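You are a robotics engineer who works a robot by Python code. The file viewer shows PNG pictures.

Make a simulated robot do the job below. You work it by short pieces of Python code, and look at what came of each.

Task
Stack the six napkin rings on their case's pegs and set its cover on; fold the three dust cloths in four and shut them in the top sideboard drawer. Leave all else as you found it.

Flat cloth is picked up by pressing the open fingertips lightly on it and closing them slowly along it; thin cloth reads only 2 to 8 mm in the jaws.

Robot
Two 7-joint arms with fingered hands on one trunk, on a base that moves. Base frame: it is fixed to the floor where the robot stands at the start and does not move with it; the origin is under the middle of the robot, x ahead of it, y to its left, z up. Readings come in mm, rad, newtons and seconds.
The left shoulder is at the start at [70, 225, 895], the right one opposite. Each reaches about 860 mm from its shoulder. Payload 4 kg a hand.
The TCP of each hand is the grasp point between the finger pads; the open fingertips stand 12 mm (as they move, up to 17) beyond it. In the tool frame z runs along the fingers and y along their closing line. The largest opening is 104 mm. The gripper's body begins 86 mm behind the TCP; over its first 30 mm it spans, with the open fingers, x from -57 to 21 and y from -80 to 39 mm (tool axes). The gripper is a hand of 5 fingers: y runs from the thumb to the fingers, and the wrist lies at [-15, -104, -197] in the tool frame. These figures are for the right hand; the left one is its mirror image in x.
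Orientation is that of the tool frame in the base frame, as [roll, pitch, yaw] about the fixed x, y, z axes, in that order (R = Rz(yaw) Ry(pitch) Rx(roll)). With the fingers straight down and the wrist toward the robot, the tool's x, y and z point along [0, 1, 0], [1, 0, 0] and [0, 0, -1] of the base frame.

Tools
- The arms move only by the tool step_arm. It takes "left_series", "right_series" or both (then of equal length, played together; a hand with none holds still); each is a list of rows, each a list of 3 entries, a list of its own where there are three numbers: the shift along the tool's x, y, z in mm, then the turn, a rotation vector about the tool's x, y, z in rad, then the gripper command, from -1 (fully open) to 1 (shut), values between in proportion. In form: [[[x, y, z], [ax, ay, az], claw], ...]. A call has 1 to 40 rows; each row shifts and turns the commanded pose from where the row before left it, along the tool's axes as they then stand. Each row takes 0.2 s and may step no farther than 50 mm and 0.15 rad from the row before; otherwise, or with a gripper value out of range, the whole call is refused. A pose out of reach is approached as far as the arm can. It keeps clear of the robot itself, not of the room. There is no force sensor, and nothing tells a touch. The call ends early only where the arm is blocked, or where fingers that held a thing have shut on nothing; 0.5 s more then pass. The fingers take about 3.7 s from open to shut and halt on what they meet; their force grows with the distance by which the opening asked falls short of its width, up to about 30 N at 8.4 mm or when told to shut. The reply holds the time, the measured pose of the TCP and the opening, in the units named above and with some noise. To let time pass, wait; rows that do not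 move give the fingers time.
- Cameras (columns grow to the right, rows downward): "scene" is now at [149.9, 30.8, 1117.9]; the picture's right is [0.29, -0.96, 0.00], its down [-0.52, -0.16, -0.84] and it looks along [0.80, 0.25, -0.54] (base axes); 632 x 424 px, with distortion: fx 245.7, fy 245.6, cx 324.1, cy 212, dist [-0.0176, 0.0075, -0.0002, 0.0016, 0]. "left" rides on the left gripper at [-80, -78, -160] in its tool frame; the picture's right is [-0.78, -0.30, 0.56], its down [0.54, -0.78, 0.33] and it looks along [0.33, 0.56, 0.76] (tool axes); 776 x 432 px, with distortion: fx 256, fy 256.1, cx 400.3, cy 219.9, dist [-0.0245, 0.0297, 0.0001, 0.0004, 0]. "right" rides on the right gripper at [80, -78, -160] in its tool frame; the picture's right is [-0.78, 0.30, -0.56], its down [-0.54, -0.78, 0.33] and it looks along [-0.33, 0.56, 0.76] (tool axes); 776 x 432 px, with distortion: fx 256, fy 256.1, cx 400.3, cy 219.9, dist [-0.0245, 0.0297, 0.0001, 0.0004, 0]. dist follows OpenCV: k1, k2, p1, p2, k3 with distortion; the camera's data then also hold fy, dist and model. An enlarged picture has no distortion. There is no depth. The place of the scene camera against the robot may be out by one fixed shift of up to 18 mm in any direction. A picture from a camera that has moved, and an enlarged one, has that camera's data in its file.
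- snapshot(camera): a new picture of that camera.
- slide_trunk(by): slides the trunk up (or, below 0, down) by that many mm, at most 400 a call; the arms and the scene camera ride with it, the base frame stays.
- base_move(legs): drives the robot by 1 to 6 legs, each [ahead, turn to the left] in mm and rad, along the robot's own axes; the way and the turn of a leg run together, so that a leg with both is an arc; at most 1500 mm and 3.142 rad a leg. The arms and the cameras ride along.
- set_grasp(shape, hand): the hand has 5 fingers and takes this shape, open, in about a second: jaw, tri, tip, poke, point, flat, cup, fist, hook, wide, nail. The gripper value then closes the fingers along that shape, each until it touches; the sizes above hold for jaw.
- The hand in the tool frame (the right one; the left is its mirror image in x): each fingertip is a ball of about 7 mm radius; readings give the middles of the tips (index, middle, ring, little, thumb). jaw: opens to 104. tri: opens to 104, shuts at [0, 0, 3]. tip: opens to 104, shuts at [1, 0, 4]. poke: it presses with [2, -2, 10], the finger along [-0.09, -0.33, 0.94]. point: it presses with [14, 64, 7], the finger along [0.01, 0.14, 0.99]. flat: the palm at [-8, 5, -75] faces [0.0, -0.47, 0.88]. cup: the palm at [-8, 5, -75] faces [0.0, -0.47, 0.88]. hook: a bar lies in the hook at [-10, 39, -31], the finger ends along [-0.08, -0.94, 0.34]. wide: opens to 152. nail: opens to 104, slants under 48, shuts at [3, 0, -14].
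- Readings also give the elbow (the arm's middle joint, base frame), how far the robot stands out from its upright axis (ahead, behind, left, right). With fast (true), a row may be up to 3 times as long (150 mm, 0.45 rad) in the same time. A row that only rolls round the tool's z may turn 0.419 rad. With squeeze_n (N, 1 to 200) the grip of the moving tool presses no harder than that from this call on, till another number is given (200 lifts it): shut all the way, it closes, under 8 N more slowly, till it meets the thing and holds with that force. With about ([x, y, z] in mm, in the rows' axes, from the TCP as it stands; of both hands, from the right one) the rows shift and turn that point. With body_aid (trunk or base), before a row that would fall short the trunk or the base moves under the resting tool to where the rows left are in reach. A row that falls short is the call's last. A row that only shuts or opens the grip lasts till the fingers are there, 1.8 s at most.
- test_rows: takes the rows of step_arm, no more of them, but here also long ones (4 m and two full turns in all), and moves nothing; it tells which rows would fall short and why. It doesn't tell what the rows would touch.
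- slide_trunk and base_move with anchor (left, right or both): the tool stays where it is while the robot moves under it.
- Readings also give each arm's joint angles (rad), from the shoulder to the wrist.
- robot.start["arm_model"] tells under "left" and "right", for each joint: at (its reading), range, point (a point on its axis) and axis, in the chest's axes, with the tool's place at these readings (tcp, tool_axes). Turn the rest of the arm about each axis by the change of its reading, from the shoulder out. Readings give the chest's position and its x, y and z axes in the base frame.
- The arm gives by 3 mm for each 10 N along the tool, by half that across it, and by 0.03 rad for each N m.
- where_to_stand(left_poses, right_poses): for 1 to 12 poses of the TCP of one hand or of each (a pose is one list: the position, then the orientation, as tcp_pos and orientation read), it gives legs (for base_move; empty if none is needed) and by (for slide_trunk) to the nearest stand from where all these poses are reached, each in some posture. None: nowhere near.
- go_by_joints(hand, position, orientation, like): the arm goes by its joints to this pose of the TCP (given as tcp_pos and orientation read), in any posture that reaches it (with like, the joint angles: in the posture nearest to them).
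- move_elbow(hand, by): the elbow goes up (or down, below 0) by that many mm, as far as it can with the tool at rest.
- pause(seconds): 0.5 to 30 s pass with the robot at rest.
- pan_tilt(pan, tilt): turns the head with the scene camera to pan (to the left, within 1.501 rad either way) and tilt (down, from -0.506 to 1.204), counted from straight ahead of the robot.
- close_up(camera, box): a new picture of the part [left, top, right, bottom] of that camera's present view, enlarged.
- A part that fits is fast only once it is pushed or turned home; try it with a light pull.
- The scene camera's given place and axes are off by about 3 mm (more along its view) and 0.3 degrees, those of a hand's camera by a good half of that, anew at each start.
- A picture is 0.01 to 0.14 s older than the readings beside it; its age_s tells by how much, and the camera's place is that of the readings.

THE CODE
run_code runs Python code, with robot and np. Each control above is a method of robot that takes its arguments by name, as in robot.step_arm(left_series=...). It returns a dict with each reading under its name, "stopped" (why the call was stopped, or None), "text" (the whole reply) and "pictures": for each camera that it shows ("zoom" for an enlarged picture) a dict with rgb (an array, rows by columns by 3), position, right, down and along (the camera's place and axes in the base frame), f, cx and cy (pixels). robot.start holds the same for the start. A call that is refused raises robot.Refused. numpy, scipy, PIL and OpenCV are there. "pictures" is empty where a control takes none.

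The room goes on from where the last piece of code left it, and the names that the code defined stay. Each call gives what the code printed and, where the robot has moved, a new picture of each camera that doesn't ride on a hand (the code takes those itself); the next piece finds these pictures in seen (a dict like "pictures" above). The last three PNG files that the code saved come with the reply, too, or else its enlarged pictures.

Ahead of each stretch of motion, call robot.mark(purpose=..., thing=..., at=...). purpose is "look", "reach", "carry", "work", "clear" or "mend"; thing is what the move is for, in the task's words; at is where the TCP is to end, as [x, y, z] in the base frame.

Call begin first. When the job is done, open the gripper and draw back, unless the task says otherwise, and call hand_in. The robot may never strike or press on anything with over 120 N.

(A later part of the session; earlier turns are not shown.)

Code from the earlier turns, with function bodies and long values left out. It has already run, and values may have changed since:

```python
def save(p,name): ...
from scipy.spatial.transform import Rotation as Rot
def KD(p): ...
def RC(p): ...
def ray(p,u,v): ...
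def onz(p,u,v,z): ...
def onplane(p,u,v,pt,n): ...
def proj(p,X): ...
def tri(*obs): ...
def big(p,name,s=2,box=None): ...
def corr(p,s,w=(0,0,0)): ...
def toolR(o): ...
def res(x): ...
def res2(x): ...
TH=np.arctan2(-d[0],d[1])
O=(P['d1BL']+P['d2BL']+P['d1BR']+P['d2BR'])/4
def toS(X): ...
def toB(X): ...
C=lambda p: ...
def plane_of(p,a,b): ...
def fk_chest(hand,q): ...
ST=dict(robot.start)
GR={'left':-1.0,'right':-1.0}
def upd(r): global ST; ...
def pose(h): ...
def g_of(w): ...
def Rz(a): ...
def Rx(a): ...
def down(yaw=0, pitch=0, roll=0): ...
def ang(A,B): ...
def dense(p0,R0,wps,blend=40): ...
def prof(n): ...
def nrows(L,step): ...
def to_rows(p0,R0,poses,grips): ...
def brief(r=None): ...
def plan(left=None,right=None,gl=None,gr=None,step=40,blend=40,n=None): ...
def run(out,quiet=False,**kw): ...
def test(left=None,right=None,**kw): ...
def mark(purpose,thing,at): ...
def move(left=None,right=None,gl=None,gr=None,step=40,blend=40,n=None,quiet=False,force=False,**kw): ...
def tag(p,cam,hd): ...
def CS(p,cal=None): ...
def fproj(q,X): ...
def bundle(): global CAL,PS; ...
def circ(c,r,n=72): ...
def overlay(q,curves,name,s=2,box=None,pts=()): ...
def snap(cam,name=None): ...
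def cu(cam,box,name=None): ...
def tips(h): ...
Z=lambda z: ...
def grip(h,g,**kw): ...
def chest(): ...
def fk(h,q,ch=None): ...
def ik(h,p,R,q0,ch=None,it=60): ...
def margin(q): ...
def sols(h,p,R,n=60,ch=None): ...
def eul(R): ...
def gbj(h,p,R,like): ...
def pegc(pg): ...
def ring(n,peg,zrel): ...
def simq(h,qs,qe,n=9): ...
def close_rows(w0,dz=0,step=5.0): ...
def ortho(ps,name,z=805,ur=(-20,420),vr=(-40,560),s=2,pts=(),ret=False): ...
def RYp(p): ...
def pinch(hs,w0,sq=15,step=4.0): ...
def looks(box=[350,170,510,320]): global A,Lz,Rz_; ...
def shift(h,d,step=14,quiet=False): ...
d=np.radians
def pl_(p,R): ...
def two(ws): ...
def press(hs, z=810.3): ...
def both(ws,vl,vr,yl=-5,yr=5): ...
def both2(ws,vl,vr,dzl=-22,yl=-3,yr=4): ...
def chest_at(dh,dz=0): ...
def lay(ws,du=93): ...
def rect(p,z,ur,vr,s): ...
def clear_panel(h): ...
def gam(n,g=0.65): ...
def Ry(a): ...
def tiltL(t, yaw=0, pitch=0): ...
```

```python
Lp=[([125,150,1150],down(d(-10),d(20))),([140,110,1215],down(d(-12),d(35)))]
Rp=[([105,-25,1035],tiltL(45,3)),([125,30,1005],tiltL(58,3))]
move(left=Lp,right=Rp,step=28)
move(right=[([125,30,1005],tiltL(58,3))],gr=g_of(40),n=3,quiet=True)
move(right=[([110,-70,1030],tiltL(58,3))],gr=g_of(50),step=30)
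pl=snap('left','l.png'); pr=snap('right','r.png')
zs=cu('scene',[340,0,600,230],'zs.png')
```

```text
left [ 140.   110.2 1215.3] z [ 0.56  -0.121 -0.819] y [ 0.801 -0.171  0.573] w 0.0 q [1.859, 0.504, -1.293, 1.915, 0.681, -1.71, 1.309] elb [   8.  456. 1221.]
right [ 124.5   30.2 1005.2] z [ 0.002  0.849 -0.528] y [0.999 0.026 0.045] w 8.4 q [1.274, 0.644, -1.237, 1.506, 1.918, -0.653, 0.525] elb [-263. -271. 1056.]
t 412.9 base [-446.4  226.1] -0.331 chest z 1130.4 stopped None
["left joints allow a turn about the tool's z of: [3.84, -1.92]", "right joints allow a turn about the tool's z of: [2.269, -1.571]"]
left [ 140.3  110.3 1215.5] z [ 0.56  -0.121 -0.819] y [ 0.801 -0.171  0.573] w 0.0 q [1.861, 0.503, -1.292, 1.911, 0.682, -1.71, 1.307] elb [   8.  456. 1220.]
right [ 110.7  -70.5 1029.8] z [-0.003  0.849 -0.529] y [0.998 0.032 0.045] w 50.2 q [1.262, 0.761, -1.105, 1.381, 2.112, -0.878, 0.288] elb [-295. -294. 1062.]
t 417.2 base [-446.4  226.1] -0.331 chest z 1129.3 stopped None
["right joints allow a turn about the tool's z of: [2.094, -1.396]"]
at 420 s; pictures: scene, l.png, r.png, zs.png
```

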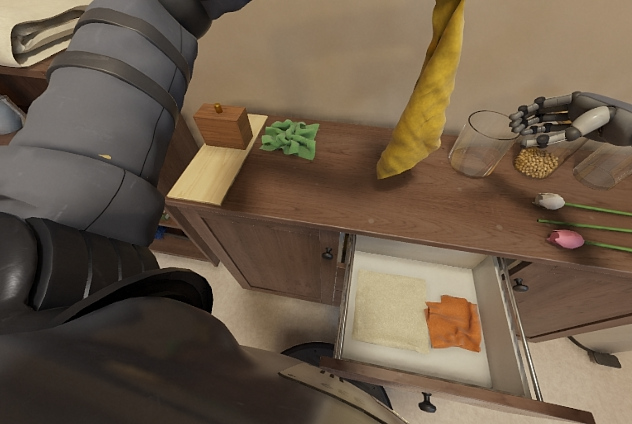

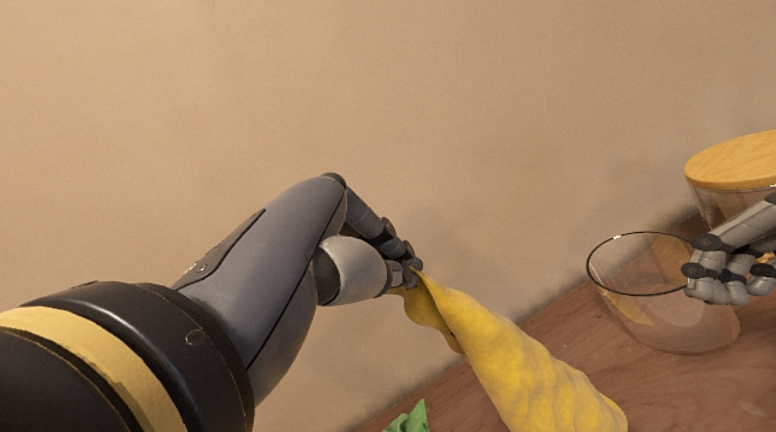

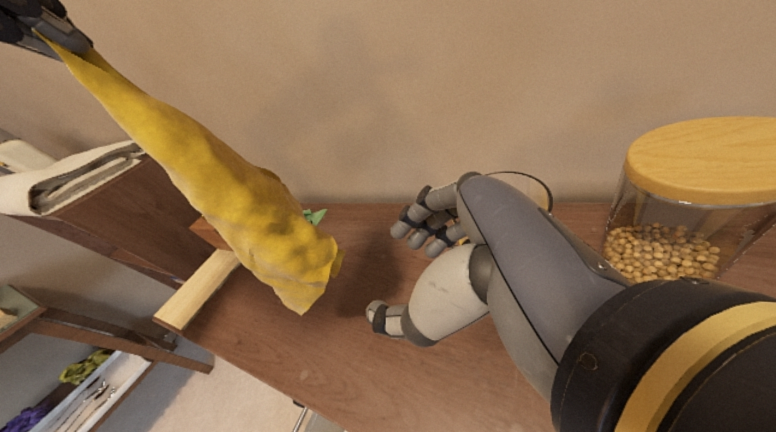

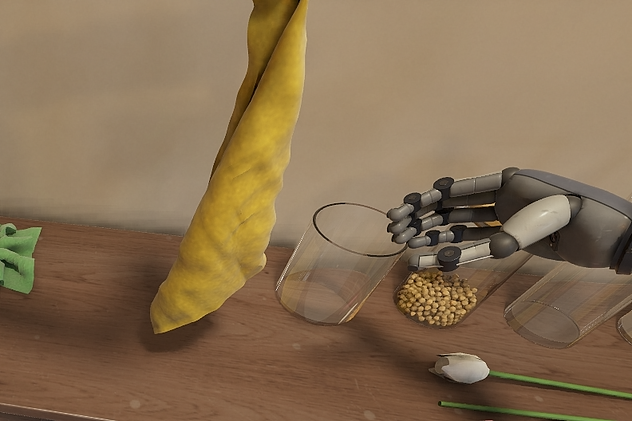

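```python
zr=cu('right',[150,130,370,330],'zr.png')
zs=cu('scene',[365,70,475,190],'zs.png')
zl=cu('left',[380,250,660,432],'zl.png')
```

```text
at 422 s; pictures: zr.png, zs.png, zl.png
```

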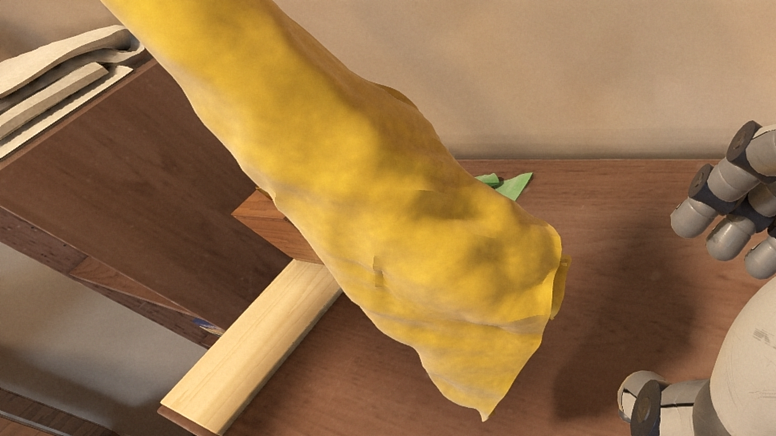

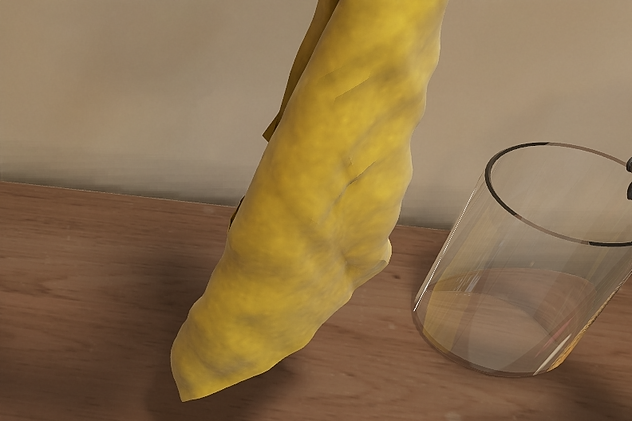

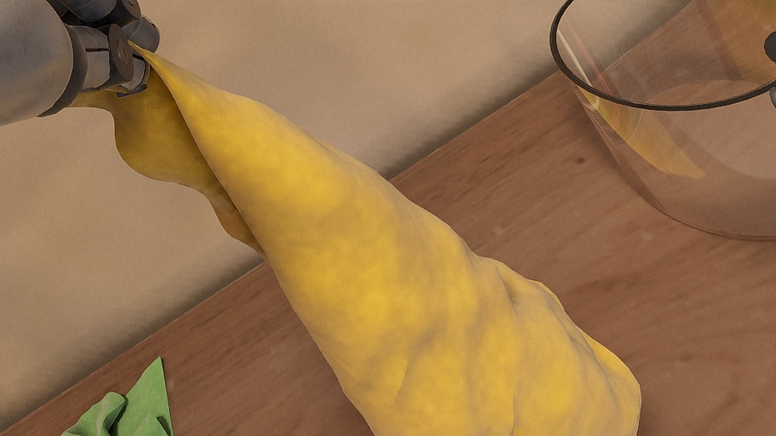

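```python
print('bottom',tri((CS(zr),485,421),(CS(zs),182,402)))
print('knee',tri((CS(zr),561,240),(CS(zs),390,255)))
upd(robot.pause(seconds=2))
zr=cu('right',[0,0,400,340],'zr.png')
zs=cu('scene',[340,0,520,200],'zs.png')
```

```text
bottom (array([ 87.542, 150.655, 865.599]), [1.3, 1.3])
knee (array([156.447,  47.463, 969.767]), [15.3, 15.3])
at 424 s; pictures: scene, zr.png, zs.png
```

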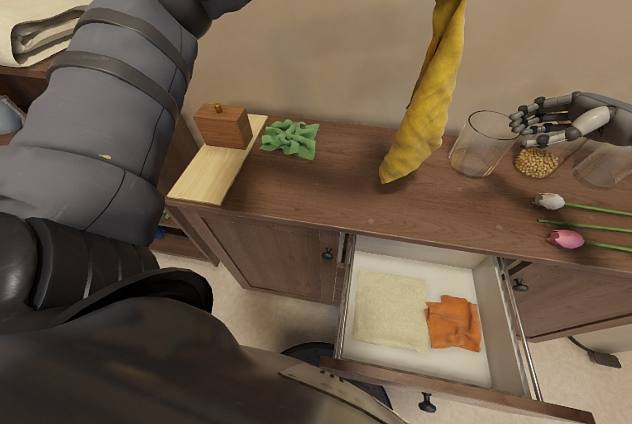

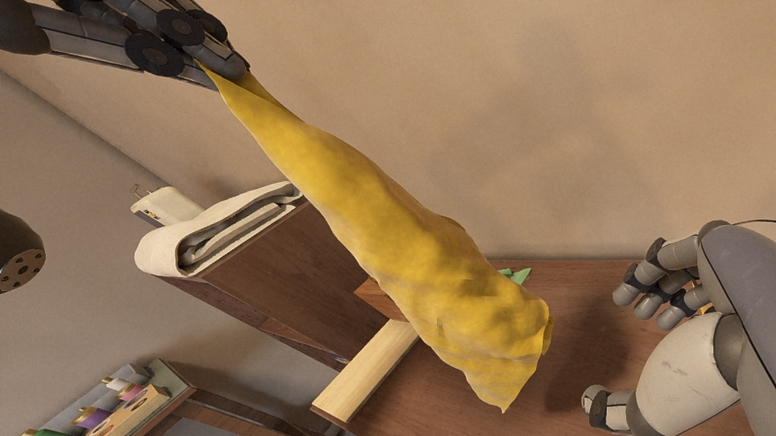

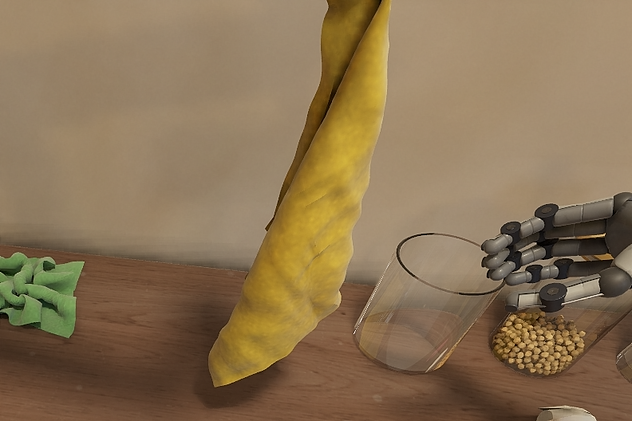

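```python
mark('mend','yellow dust cloth',[130,110,1215])
move(left=[([130,110,1215],down(d(-95),d(32)))],step=30)
upd(robot.pause(seconds=1))
zr=cu('right',[0,0,420,360],'zr.png')
zs=cu('scene',[340,0,520,200],'zs.png')
pl=snap('left','l.png')
```

```text
left [ 129.5  110.1 1215.2] z [-0.044 -0.53  -0.847] y [-0.074 -0.844  0.532] w 0.0 q [1.562, 0.644, -0.892, 1.377, 2.065, -1.19, -0.545] elb [  12.  500. 1140.]
right [ 110.8  -70.2 1029.6] z [-0.003  0.849 -0.529] y [0.998 0.032 0.045] w 50.2 q [1.26, 0.761, -1.105, 1.381, 2.112, -0.878, 0.288] elb [-295. -294. 1062.]
t 427.8 base [-446.4  226.1] -0.331 chest z 1130.0 stopped None
["left joints allow a turn about the tool's z of: [1.222, -3.316]"]
at 429 s; pictures: scene, zr.png, zs.png, l.png
```

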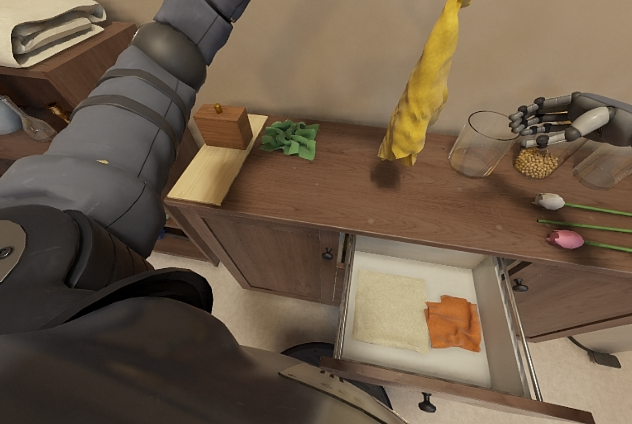

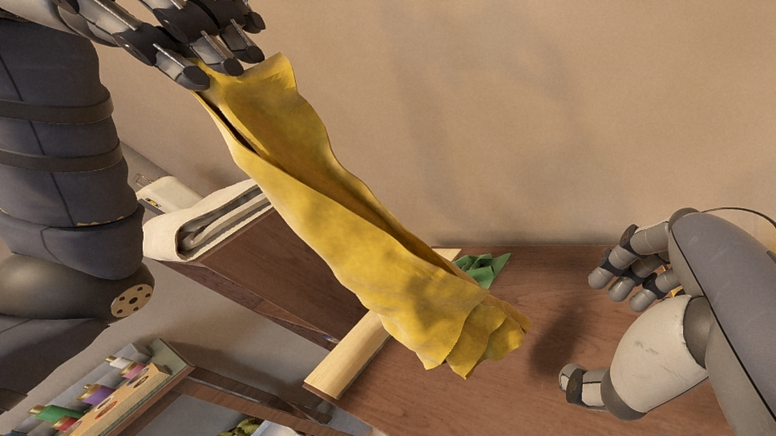

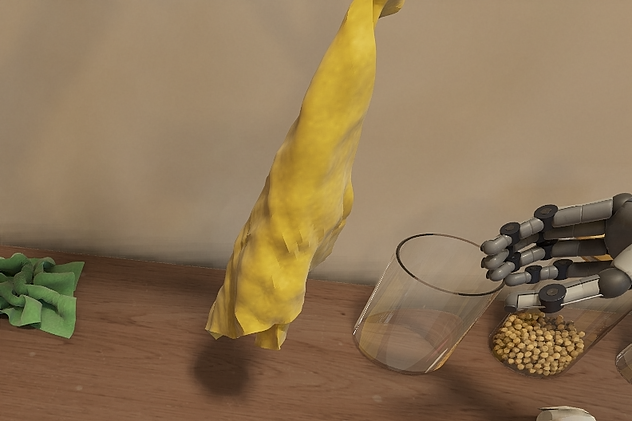

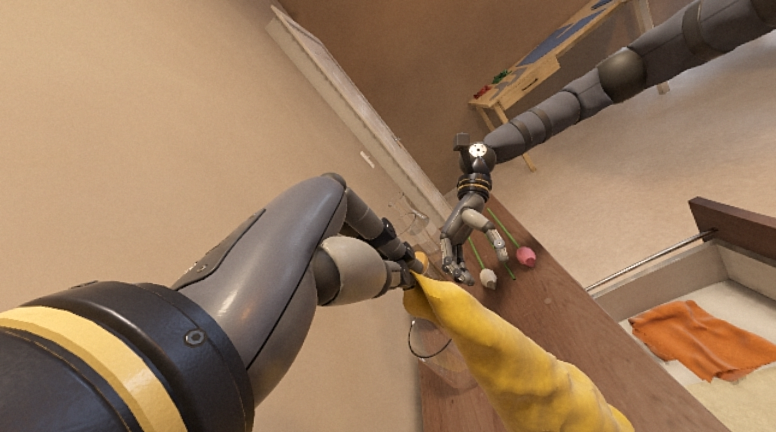

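```python
zr=cu('right',[210,185,360,305],'zr.png'); gam('zr.png',0.85)
zs=cu('scene',[370,85,460,175],'zs.png'); gam('zs.png',0.85)
zr2=cu('right',[30,0,190,120],'zr2.png'); gam('zr2.png',0.85)
```

```text
at 429 s; pictures: zr.png, zs.png, zr2.png
```

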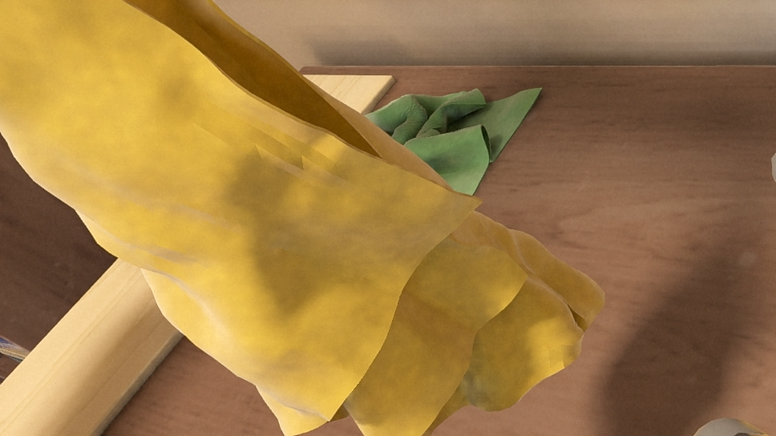

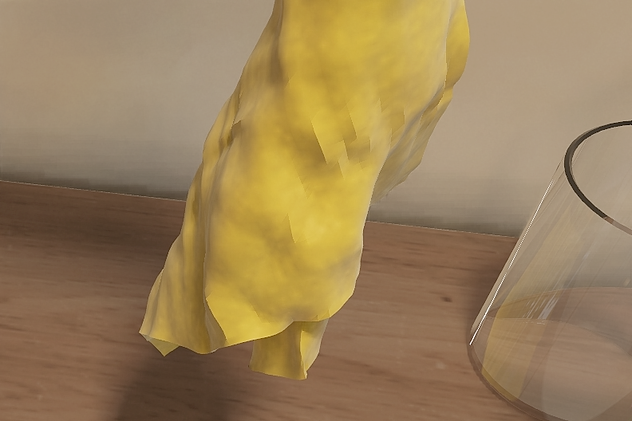

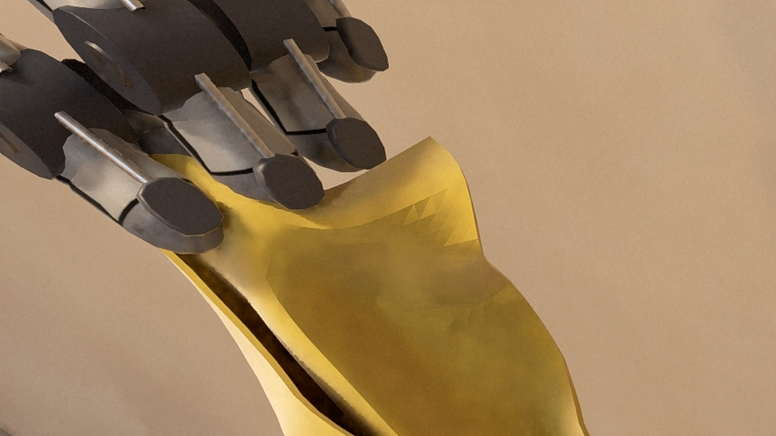

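```python
zs2=cu('scene',[410,85,460,145],'zs2.png'); gam('zs2.png',0.7)
for q in ((414,167),(380,197),(450,95),(467,45)):
    print(q,tri((CS(zr),482,202),(CS(zs),*q)))
print(tri((CS(zr),330,420),(CS(zs),353,290)), tri((CS(zr),330,420),(CS(zs),322,320)))
# epipolar line of the corner
c=CS(zr); dv=c['along']+c['right']*(482-c['cx'])/c['f']+c['down']*(202-c['cy'])/c['f']; dv/=np.linalg.norm(dv)
ray_pts=[c['position']+dv*t for t in range(280,440,20)]
print(np.round(ray_pts))
overlay(CS(zs),[],'o.png',s=1,pts=ray_pts)
```

```text
(414, 167) (array([ 148.51 ,   70.902, 1005.183]), [2.9, 2.9])
(380, 197) (array([151.424,  81.145, 992.74 ]), [2.0, 2.0])
(450, 95) (array([ 148.961,   62.329, 1024.727]), [15.7, 15.7])
(467, 45) (array([ 149.837,   59.187, 1036.476]), [24.4, 24.4])
(array([ 78.031,  95.192, 989.685]), [4.8, 4.8]) (array([ 77.351, 105.16 , 978.232]), [0.5, 0.5])
[[ 134.   43. 1023.]
 [ 141.   58. 1012.]
 [ 148.   73. 1001.]
 [ 156.   88.  990.]
 [ 163.  103.  979.]
 [ 170.  118.  967.]
 [ 178.  133.  956.]
 [ 185.  148.  945.]]
at 429 s; pictures: zs2.png, o.png
```

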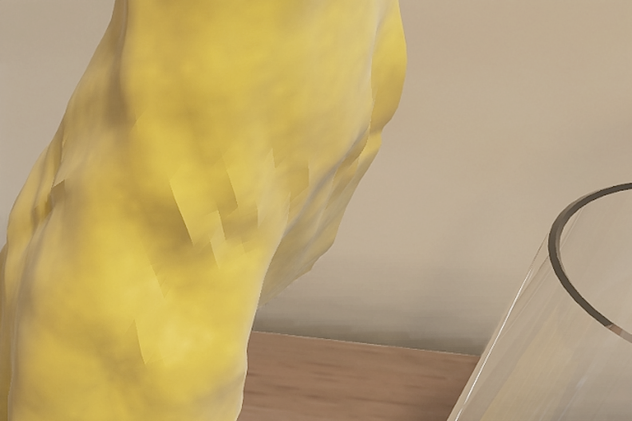

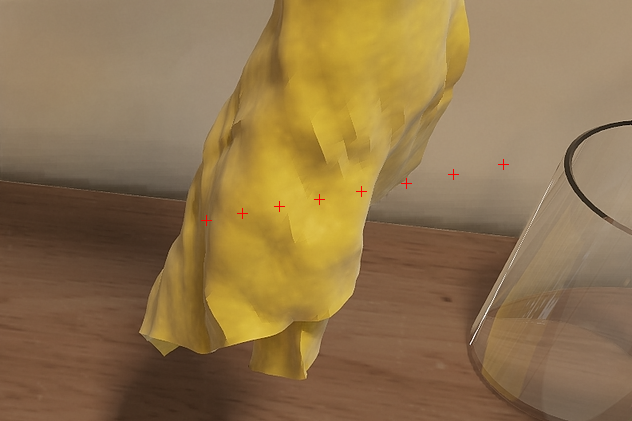

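```python
Lp=[([55,130,1205],down(d(-145),d(30)))]
Rp=[([70,-30,1030],tiltL(68,3))]
test(left=Lp,right=Rp,step=30)
move(left=Lp,right=Rp,gr=g_of(40),step=22)
upd(robot.pause(seconds=1))
zr=cu('right',[0,0,460,400],'zr.png')
zs=cu('scene',[340,0,560,230],'zs.png')
pl=snap('left','l.png')
```

```text
12 every row is in reach
left fingertips at the last pose, as now bent (base frame): [[561.0, 330.0, 1202.0], [573.0, 319.0, 1202.0], [592.0, 320.0, 1205.0], [607.0, 320.0, 1217.0], [572.0, 330.0, 1200.0]]
right fingertips at the last pose, as now bent (base frame): [[692.0, 232.0, 1036.0], [697.0, 227.0, 1020.0], [703.0, 219.0, 1006.0], [715.0, 207.0, 997.0], [642.0, 191.0, 1028.0]]
left [  54.9  130.4 1204.9] z [-0.41  -0.287 -0.866] y [-0.71  -0.496  0.5  ] w 0.0 q [1.595, 0.328, -0.813, 0.935, 2.395, -1.932, -1.042] elb [  23.  398. 1154.]
right [  69.5  -29.7 1030.4] z [ 0.003  0.926 -0.377] y [0.999 0.015 0.045] w 41.0 q [1.114, 0.85, -1.054, 1.625, 2.168, -0.707, 0.374] elb [-330. -304. 1039.]
t 432.6 base [-446.4  226.1] -0.331 chest z 1132.6 stopped None
["left joints allow a turn about the tool's z of: [0.175, -3.665]", "right joints allow a turn about the tool's z of: [2.443, -1.92]"]
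at 435 s; pictures: scene, zr.png, zs.png, l.png
```

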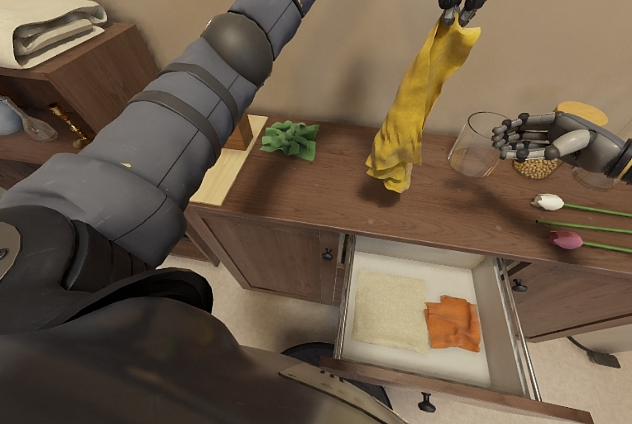

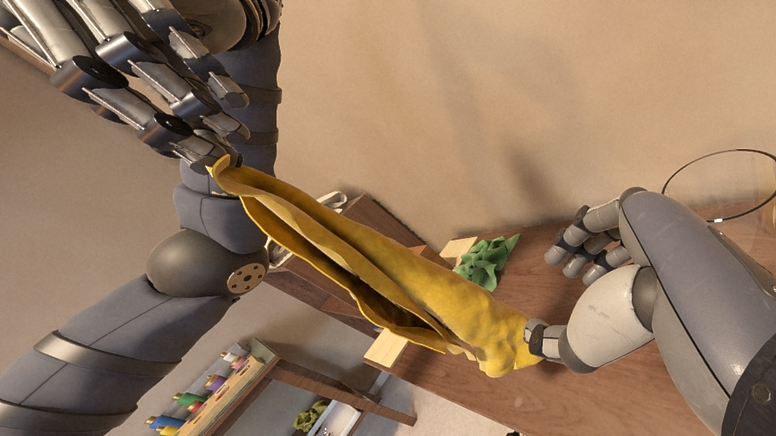

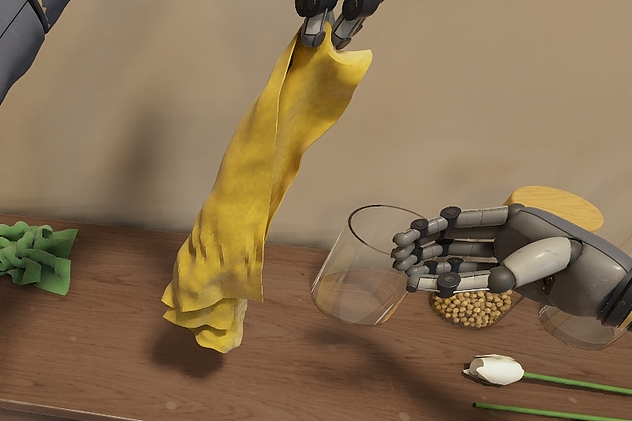

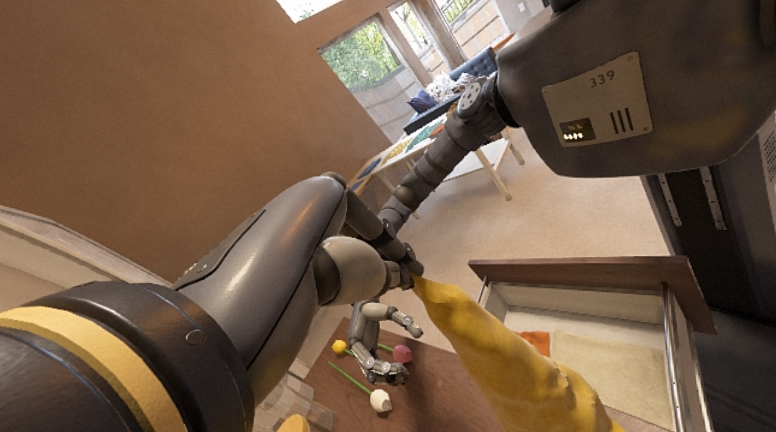

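```python
zr=cu('right',[160,240,330,360],'zr.png'); gam('zr.png',0.8)
zs=cu('scene',[360,110,450,200],'zs.png'); gam('zs.png',0.85)
brief()
```

```text
left [  55.   130.4 1205. ] z [-0.41  -0.286 -0.866] y [-0.709 -0.497  0.5  ] w 0.0 q [1.595, 0.328, -0.813, 0.935, 2.393, -1.932, -1.042] elb [  23.  398. 1154.]
right [  69.6  -29.9 1030.3] z [ 0.003  0.926 -0.377] y [0.999 0.015 0.045] w 41.0 q [1.114, 0.848, -1.054, 1.623, 2.168, -0.707, 0.374] elb [-330. -304. 1039.]
t 433.9 base [-446.4  226.1] -0.331 chest z 1132.6 stopped None
at 435 s; pictures: zr.png, zs.png
```

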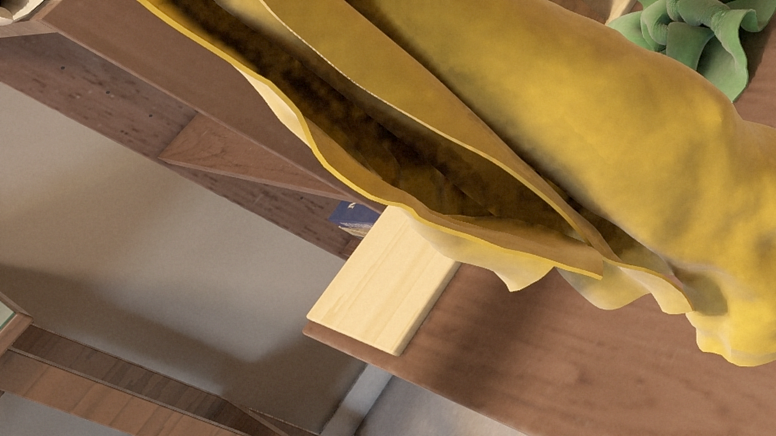

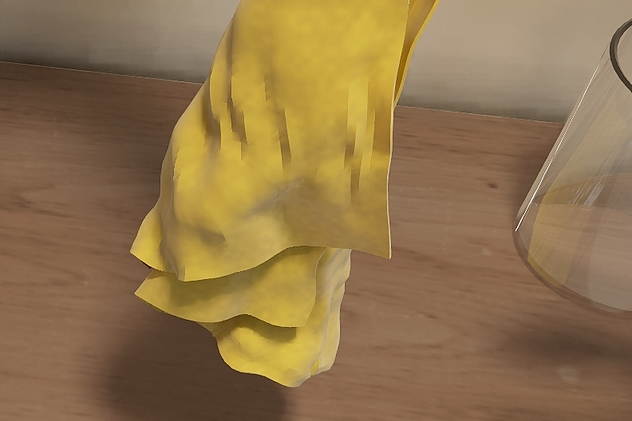

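```python
c3=tri((CS(zr),603,277),(CS(zs),391,258)); print('corner',c3)
def rayd(p,x,y):
    c=CS(p); v_=c['along']+c['right']*(x-c['cx'])/c['f']+c['down']*(y-c['cy'])/c['f']; return c['position'],v_/np.linalg.norm(v_)
def match(p1,xy,p2,poly):
    best=None
    poly=np.array(poly,float)
    for i in range(len(poly)-1):
        for t in np.linspace(0,1,25):
            q=poly[i]*(1-t)+poly[i+1]*t
            P,e=tri((CS(p1),*xy),(CS(p2),*q))
            if best is None or e[0]<best[1]: best=(P.round(1),e[0],q.round())
    return best
edge=[(391,258),(388,200),(392,110),(403,60),(410,0)]
for xy in ((520,250),(430,218),(340,178),(300,110)): print(xy,match(zr,xy,zs,edge))
print('low',match(zr,(553,267),zs,[(391,258),(330,247),(290,247),(240,272),(185,281)]))
print('low2',match(zr,(512,291),zs,[(290,247),(240,272),(185,281),(131,252)]))
print('inner',match(zr,(604,260),zs,[(350,250),(325,250),(305,326),(245,315)]))
print('inner2',match(zr,(690,312),zs,[(350,250),(345,290),(330,370),(305,326),(245,315)]))
```

```text
corner (array([ 34.379, 101.478, 990.391]), [0.5, 0.5])
(520, 250) (array([  30.2,  109.7, 1013.1]), 0.0, array([389., 219.]))
(430, 218) (array([  27.1,  117.4, 1037.3]), 0.2, array([389., 170.]))
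(340, 178) (array([  25.3,  124.1, 1060.4]), 0.1, array([392., 118.]))
(300, 110) (array([  34.1,  125.5, 1078.5]), 0.2, array([404.,  55.]))
low (array([ 37.8, 151.8, 975.1]), 0.0, array([252., 266.]))
low2 (array([ 26.8, 157.7, 980.5]), 0.5, array([240., 272.]))
inner (array([ 42.6, 124.5, 977.1]), 0.1, array([322., 263.]))
inner2 (array([ 40.4, 109.3, 948.3]), 0.1, array([339., 320.]))
at 435 s; pictures: none, as the robot has not moved
```

```python
RB=tiltL(70,0)
pB=np.array([28,110,1002.])
move(right=[(pB-RB[:,2]*45,RB),(pB,RB)],gr=g_of(24),step=22)
print(tips('right'))
zr=cu('right',[280,200,460,360],'zr.png'); gam('zr.png',0.8)
zs=cu('scene',[370,110,480,200],'zs.png'); gam('zs.png',0.85)
```

```text
Traceback (most recent call last):
  File "code178", line 3, in <module>
    move(right=[(pB-RB[:,2]*45,RB),(pB,RB)],gr=g_of(24),step=22)
    ~~~~^^^^^^^^^^^^^^^^^^^^^^^^^^^^^^^^^^^^^^^^^^^^^^^^^^^^^^^^
  File "code10", line 5, in move
    if 'fall short' in t and not force: raise RuntimeError(t)
                                        ^^^^^^^^^^^^^^^^^^^^^
RuntimeError: right hand would fall short: row 23, 24, 25, 26, 27, 28, 29, 30, 31, 32, 33, 34, 35, 36, 37, 38, 39, 40 (row 23: the arm is stretched; short by 22.0 mm and 0.035 rad; no clear posture reaches the last pose from here; with body_aid the robot looks for a place from which the rows are in reach)
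right fingertips at the last pose, as now bent (base frame): [[683.0, 714.0, 345.0], [691.0, 699.0, 342.0], [695.0, 682.0, 341.0], [696.0, 664.0, 349.0], [648.0, 699.0, 306.0]]
at 435 s; pictures: scene
```

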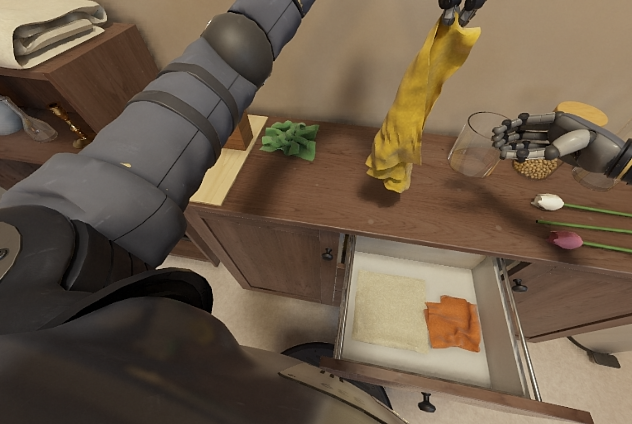

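```python
import types
mine={'RL','RR','pL','pR','RA','pA','RB','pB','r','s','a','f','ur','vr','c','dv','q','edge','S_','Lp','Rp','Rp2','im','n','rect','match','rayd','gam','c3','pre','xy','pl','pr','ps','z1','z2','z3','zs','zl','zr','za','zb','R12','z4','z5','z6','zl2','zs2','zr2','ray_pts','z1b','tiltL'}
import dis
def gl_names(co):
    s_={i.argval for i in dis.get_instructions(co) if i.opname in('LOAD_GLOBAL','LOAD_NAME')}
    for k in co.co_consts:
        if isinstance(k,types.CodeType): s_|=gl_names(k)
    return s_
allg=set()
for k_,v_ in list(globals().items()):
    if isinstance(v_,types.FunctionType) and v_.__code__.co_filename.startswith('code'):
        g_=gl_names(v_.__code__); allg|=g_
        if g_&mine: print(k_,v_.__code__.co_filename,g_&mine)
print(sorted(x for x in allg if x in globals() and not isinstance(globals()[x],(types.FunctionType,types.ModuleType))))
dis.dis(toS); dis.dis(toB)
```

```text
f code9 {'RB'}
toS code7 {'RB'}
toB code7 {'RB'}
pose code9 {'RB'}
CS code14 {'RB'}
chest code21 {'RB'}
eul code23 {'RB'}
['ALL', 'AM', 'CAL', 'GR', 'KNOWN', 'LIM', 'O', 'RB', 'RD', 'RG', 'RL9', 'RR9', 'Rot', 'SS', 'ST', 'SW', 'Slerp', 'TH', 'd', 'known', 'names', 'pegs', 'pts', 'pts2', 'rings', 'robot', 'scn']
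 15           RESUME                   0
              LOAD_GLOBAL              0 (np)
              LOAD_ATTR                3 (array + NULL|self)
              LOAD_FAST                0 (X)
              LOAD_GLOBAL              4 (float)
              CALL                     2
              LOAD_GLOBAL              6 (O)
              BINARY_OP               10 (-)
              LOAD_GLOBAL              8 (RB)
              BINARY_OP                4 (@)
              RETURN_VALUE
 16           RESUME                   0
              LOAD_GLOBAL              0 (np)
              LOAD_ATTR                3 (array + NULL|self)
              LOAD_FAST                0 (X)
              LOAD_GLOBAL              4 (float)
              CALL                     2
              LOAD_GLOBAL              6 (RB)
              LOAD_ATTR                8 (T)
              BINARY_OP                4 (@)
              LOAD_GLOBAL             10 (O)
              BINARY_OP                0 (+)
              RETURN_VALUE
at 435 s; pictures: none, as the robot has not moved
```

```python
R70=tiltL(70,0)
print(TH,O)
RB=Rz(TH)
brief()
print(tri((CS(zr),603,277),(CS(zs),391,258)))
_SAFE={k:globals()[k] for k in allg if k in globals() and k not in('ST','GR')}
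def sane():
    for k,v in _SAFE.items():
        if globals()[k] is not v: globals()[k]=v; print('restored',k)
print(sorted(_SAFE))
```

```text
0.6164605171455501 [595.78  192.138   0.   ]
left [  55.   130.4 1205. ] z [-0.41  -0.286 -0.866] y [-0.709 -0.497  0.5  ] w 0.0 q [1.595, 0.328, -0.813, 0.935, 2.393, -1.932, -1.042] elb [  23.  398. 1154.]
right [  69.6  -29.9 1030.3] z [ 0.003  0.926 -0.377] y [0.999 0.015 0.045] w 41.0 q [1.114, 0.848, -1.054, 1.623, 2.168, -0.707, 0.374] elb [-330. -304. 1039.]
t 433.9 base [-446.4  226.1] -0.331 chest z 1132.6 stopped None
(array([ 34.379, 101.478, 990.391]), [0.5, 0.5])
['ALL', 'AM', 'CAL', 'CS', 'Image', 'KD', 'KNOWN', 'LIM', 'O', 'RB', 'RC', 'RD', 'RG', 'RL9', 'RR9', 'Rot', 'Rx', 'Ry', 'Rz', 'SS', 'SW', 'Slerp', 'TH', 'Z', 'ang', 'brief', 'chest', 'circ', 'corr', 'cu', 'cv2', 'd', 'dense', 'dis', 'down', 'eul', 'fk', 'fk_chest', 'fproj', 'g_of', 'gl_names', 'grip', 'ik', 'known', 'least_squares', 'mark', 'move', 'names', 'np', 'nrows', 'pegs', 'plan', 'pose', 'prof', 'proj', 'pts', 'pts2', 'ray', 'res', 'rings', 'robot', 'run', 'save', 'scn', 'tag', 'toB', 'toS', 'to_rows', 'toolR', 'tri', 'types', 'upd']
at 435 s; pictures: none, as the robot has not moved
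```

```python
g3=np.array([28,110,1002.])
move(right=[(g3-R70[:,2]*45,R70),(g3,R70)],gr=g_of(24),step=22)
print(tips('right'))
zr=cu('right',[280,200,460,360],'zr.png'); gam('zr.png',0.8)
zs=cu('scene',[370,110,480,200],'zs.png'); gam('zs.png',0.85)
```

```text
left [  55.   130.3 1205. ] z [-0.41  -0.286 -0.866] y [-0.709 -0.497  0.5  ] w 0.0 q [1.614, 0.337, -0.848, 0.929, 2.423, -1.923, -1.052] elb [  22.  401. 1157.]
right [  27.8  109.7 1002.5] z [-0.005  0.94  -0.34 ] y [ 1.     0.005 -0.   ] w 22.4 q [1.311, 0.787, -1.489, 1.957, 1.62, -0.257, 1.089] elb [-299. -297. 1068.]
t 437.3 base [-446.4  226.1] -0.331 chest z 1130.2 stopped None
["right joints allow a turn about the tool's z of: [2.967, 0.0]"]
[[  47.33   115.101 1006.539]
 [  46.755  109.746  991.142]
 [  47.401  100.508  977.043]
 [  50.088   83.832  966.168]
 [   6.843  112.343 1000.98 ]]
at 439 s; pictures: scene, zr.png, zs.png
```

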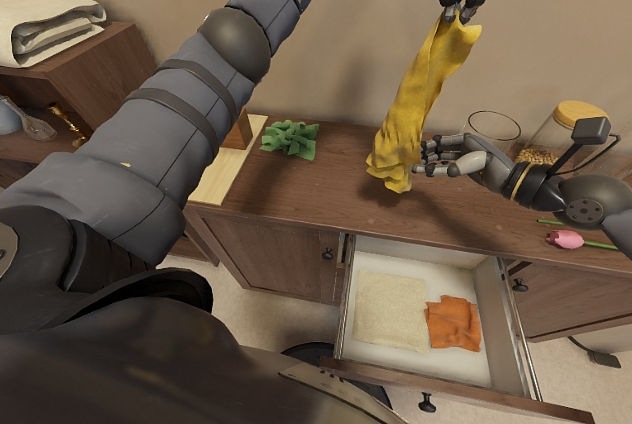

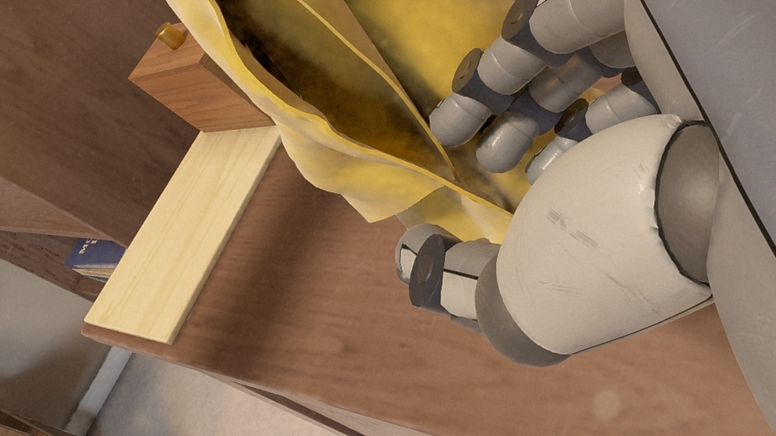

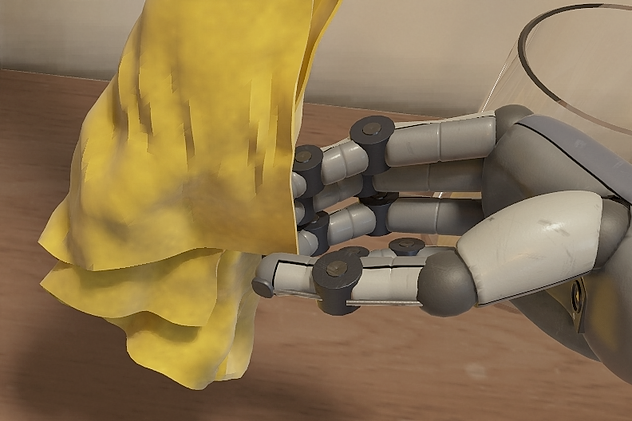

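```python
run({'right_series':[[[0,0,0],[0,0,0],g_of(14)],[[0,0,4],[0,0,0],g_of(14)],[[0,0,0],[0,0,0],1.0]]},squeeze_n=16)
GR['right']=1.0
print(ST['right_width'],ST['right_fingertips'])
zr=cu('right',[280,200,460,360],'zr.png'); gam('zr.png',0.8)
zs=cu('scene',[370,110,480,200],'zs.png'); gam('zs.png',0.85)
```

```text
left [  55.   130.3 1204.9] z [-0.41  -0.286 -0.866] y [-0.709 -0.497  0.5  ] w 0.0 q [1.614, 0.337, -0.848, 0.929, 2.423, -1.923, -1.052] elb [  22.  401. 1157.]
right [  27.6  113.6 1001.1] z [-0.005  0.94  -0.34 ] y [ 1.     0.005 -0.   ] w 6.1 q [1.314, 0.778, -1.499, 1.958, 1.576, -0.248, 1.133] elb [-297. -296. 1069.]
t 440.8 base [-446.4  226.1] -0.331 chest z 1130.2 stopped None
["right joints allow a turn about the tool's z of: [2.967, 0.0]"]
6.1 [[5.9, 7.8, 2.6], [-10.6, 7.2, 1.7], [-27.4, 5.4, -0.6], [-42.7, 6.8, -11.4], [0.7, -3.0, 0.2]]
at 442 s; pictures: scene, zr.png, zs.png
```

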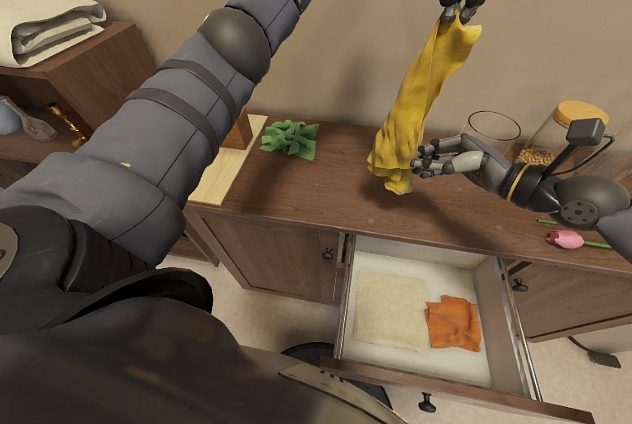

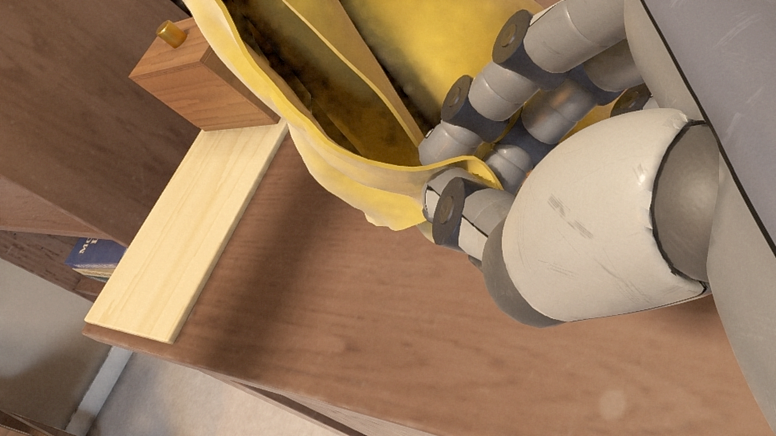

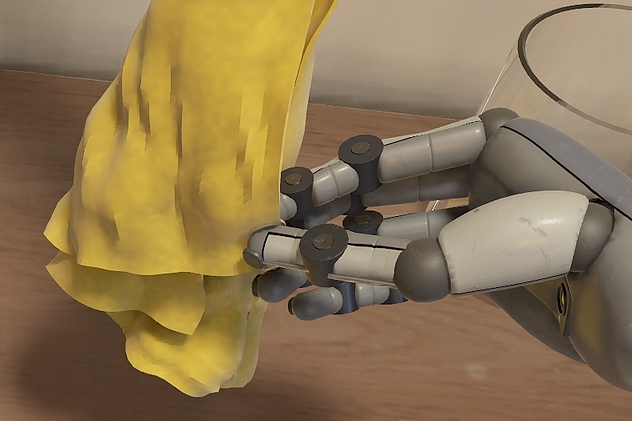

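```python
def trace(out,h):
    p,R=pose(h); p=p.copy(); R=R.copy(); P=[];Rs=[]
    for sh,rv,g in out[h+'_series']:
        p=p+R@np.array(sh); R=R@Rot.from_rotvec(rv).as_matrix(); P.append(p.copy()); Rs.append(R.copy())
    return np.array(P),Rs
def gaps(out):
    PL,RsL=trace(out,'left'); PR,RsR=trace(out,'right')
    cl=np.array([p+R@np.array([-80,-78,-160]) for p,R in zip(PL,RsL)]); cr=np.array([p+R@np.array([80,-78,-160]) for p,R in zip(PR,RsR)])
    print('tcp gap',np.linalg.norm(PL-PR,axis=1).round()); print('cam gap',np.linalg.norm(cl-cr,axis=1).round())
Lp=[([70,175,1185],down(d(-100),d(27))),([100,225,1145],down(d(-50),d(20))),([130,250,1115],down(d(-12),d(15)))]
Rp=[([55,45,1045],tiltL(55,3,3)),([90,40,1090],tiltL(28,8,9)),([130,48,1115],down(d(12),d(15)))]
out=plan(left=Lp,right=Rp,step=30); gaps(out)
test(left=Lp,right=Rp,step=30)
```

```text
tcp gap [203. 197. 191. 187. 185. 184. 184. 184. 183. 182. 181. 180. 179. 180. 180. 182. 183. 185. 187. 189. 190. 192. 193. 195. 197. 199. 201. 202.]
cam gap [383. 383. 384. 385. 385. 383. 380. 374. 366. 356. 345. 333. 321. 308. 294. 280. 265. 250. 234. 218. 200. 183. 165. 147. 130. 113.  99.  94.]
28 every row is in reach
left fingertips at the last pose, as now bent (base frame): [[557.0, 467.0, 1113.0], [560.0, 484.0, 1111.0], [546.0, 497.0, 1116.0], [539.0, 510.0, 1129.0], [552.0, 476.0, 1112.0]]
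right fingertips at the last pose, as now bent (base frame): [[677.0, 316.0, 1113.0], [687.0, 303.0, 1115.0], [697.0, 289.0, 1116.0], [707.0, 278.0, 1128.0], [673.0, 304.0, 1113.0]]
at 442 s; pictures: scene
```

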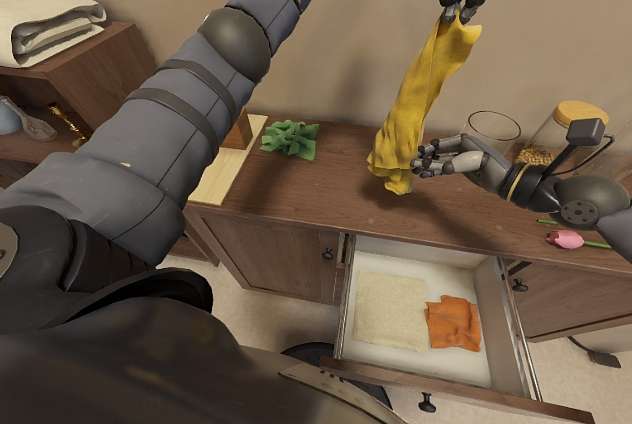

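```python
mark('mend','yellow dust cloth',[130,150,1115])
move(left=Lp,right=Rp,step=30)
print(ST['left_width'],ST['right_width'])
ps=snap('scene','s.png')
zs=cu('scene',[280,0,560,220],'zs.png')
pr=snap('right','r.png')
```

```text
left [ 129.5  249.7 1115.9] z [ 0.252 -0.051 -0.966] y [ 0.945 -0.202  0.257] w 0.0 q [1.696, 0.925, -1.19, 2.121, 1.012, -1.662, 1.176] elb [ -25.  584. 1164.]
right [ 130.5   48.  1114.8] z [ 0.254  0.051 -0.966] y [0.945 0.202 0.259] w 0.0 q [1.948, 0.452, -1.607, 1.655, 1.288, -0.988, 0.836] elb [-226. -224. 1241.]
t 448.1 base [-446.4  226.1] -0.331 chest z 1129.4 stopped None
["left joints allow a turn about the tool's z of: [3.84, -2.269]", "right joints allow a turn about the tool's z of: [2.269, -2.094]"]
0.0 0.0
at 448 s; pictures: scene, s.png, zs.png, r.png
```

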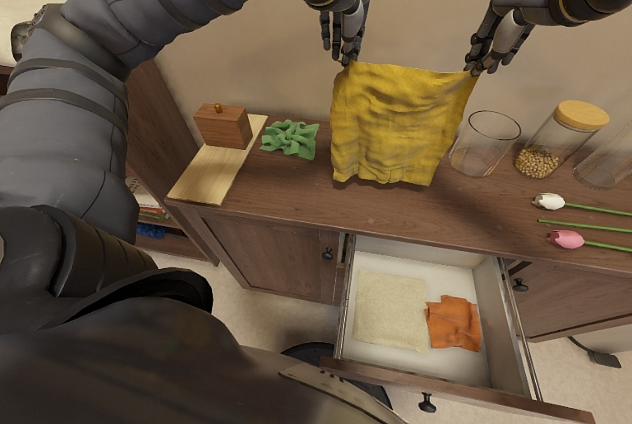

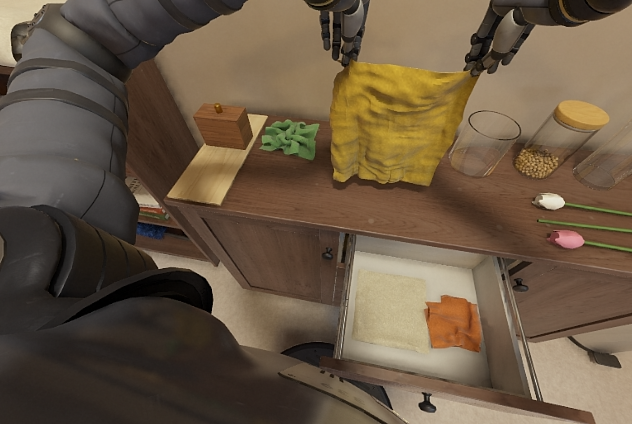

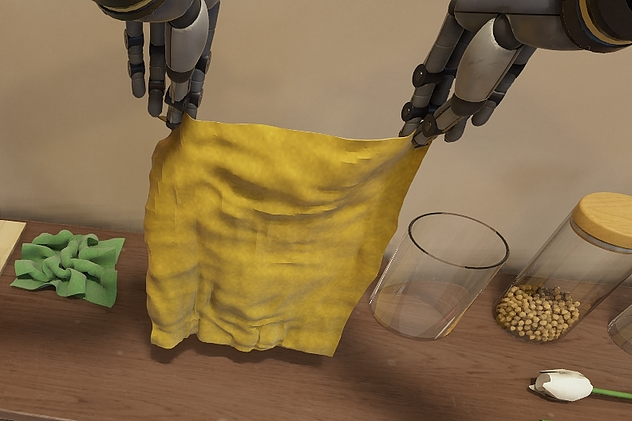

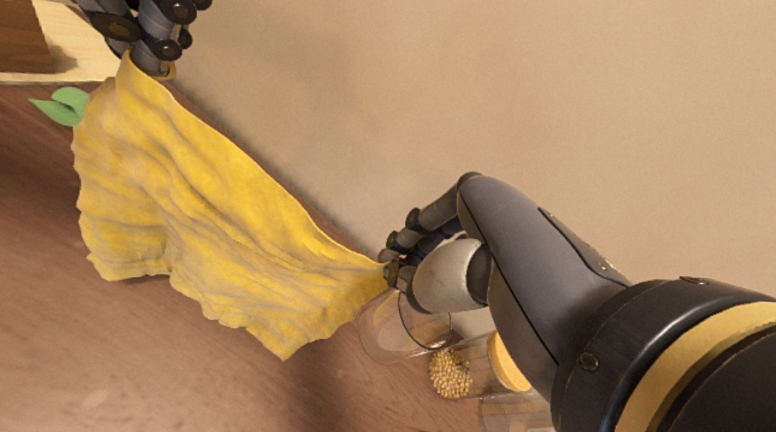

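```python
print(tri((CS(zs),332,356),(CS(pr),285,359)), tri((CS(zs),168,349),(CS(pr),103,279)))
w=both([(325,1105,28),(312,1062,26),(240,997,20),(120,925,12),(40,852,5),(8,819,1)],250,48,yl=-12,yr=12)
print(type(w),list(w.keys()) if isinstance(w,dict) else '')
out=plan(step=35,**w); gaps(out)
test(step=35,**w)
```

```text
(array([128.563,  31.231, 841.092]), [0.6, 0.6]) (array([ 92.514, 245.635, 852.75 ]), [0.1, 0.1])
<class 'dict'> ['left', 'right']
tcp gap [202. 202. 202. 202. 202. 202. 202. 202. 202. 202. 202. 202. 202. 202. 202. 202. 202. 202. 202. 202.]
cam gap [ 94.  96.  98. 100. 102. 104. 105. 103. 102. 100.  98.  96.  94.  92.  90.  88.  86.  83.  80.  79.]
20 every row is in reach
left fingertips at the last pose, as now bent (base frame): [[460.0, 397.0, 815.0], [460.0, 414.0, 813.0], [448.0, 427.0, 818.0], [443.0, 441.0, 831.0], [453.0, 407.0, 815.0]]
right fingertips at the last pose, as now bent (base frame): [[572.0, 246.0, 815.0], [585.0, 232.0, 816.0], [594.0, 217.0, 819.0], [606.0, 209.0, 831.0], [573.0, 234.0, 818.0]]
at 448 s; pictures: scene
```

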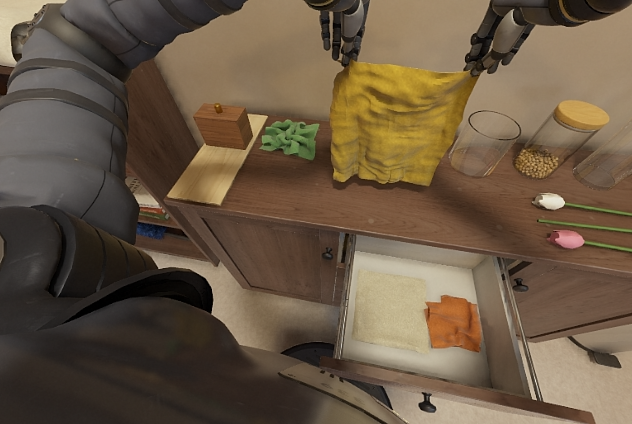

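```python
w=both([(325,1110,28),(305,1068,26),(240,1000,20),(120,930,12),(40,860,5),(12,830,2)],250,48,yl=-12,yr=12)
move(step=35,**w)
print(ST['left_width'],ST['right_width'])
zs=cu('scene',[290,100,500,260],'zs.png')
pl=snap('left'); pr=snap('right')
ortho([zs,pl],'o.png',z=804,ur=(-30,380),vr=(-20,360),s=1.9)
```

```text
left [ 12.3 250.1 829.4] z [ 0.035 -0.013 -0.999] y [ 0.977 -0.208  0.037] w 0.0 q [1.107, 0.948, -1.522, 2.4, 0.463, -1.55, 1.588] elb [ -47.  596. 1038.]
right [ 11.5  48.9 830. ] z [ 0.032  0.01  -0.999] y [0.978 0.204 0.034] w 0.0 q [1.499, 0.559, -1.843, 2.016, 0.719, -0.991, 1.234] elb [-232. -255. 1105.]
t 452.9 base [-446.4  226.1] -0.331 chest z 1130.9 stopped None
["left joints allow a turn about the tool's z of: [4.538, -1.222]", "right joints allow a turn about the tool's z of: [2.094, -0.524]"]
0.0 0.0
at 453 s; pictures: scene, zs.png, o.png
```

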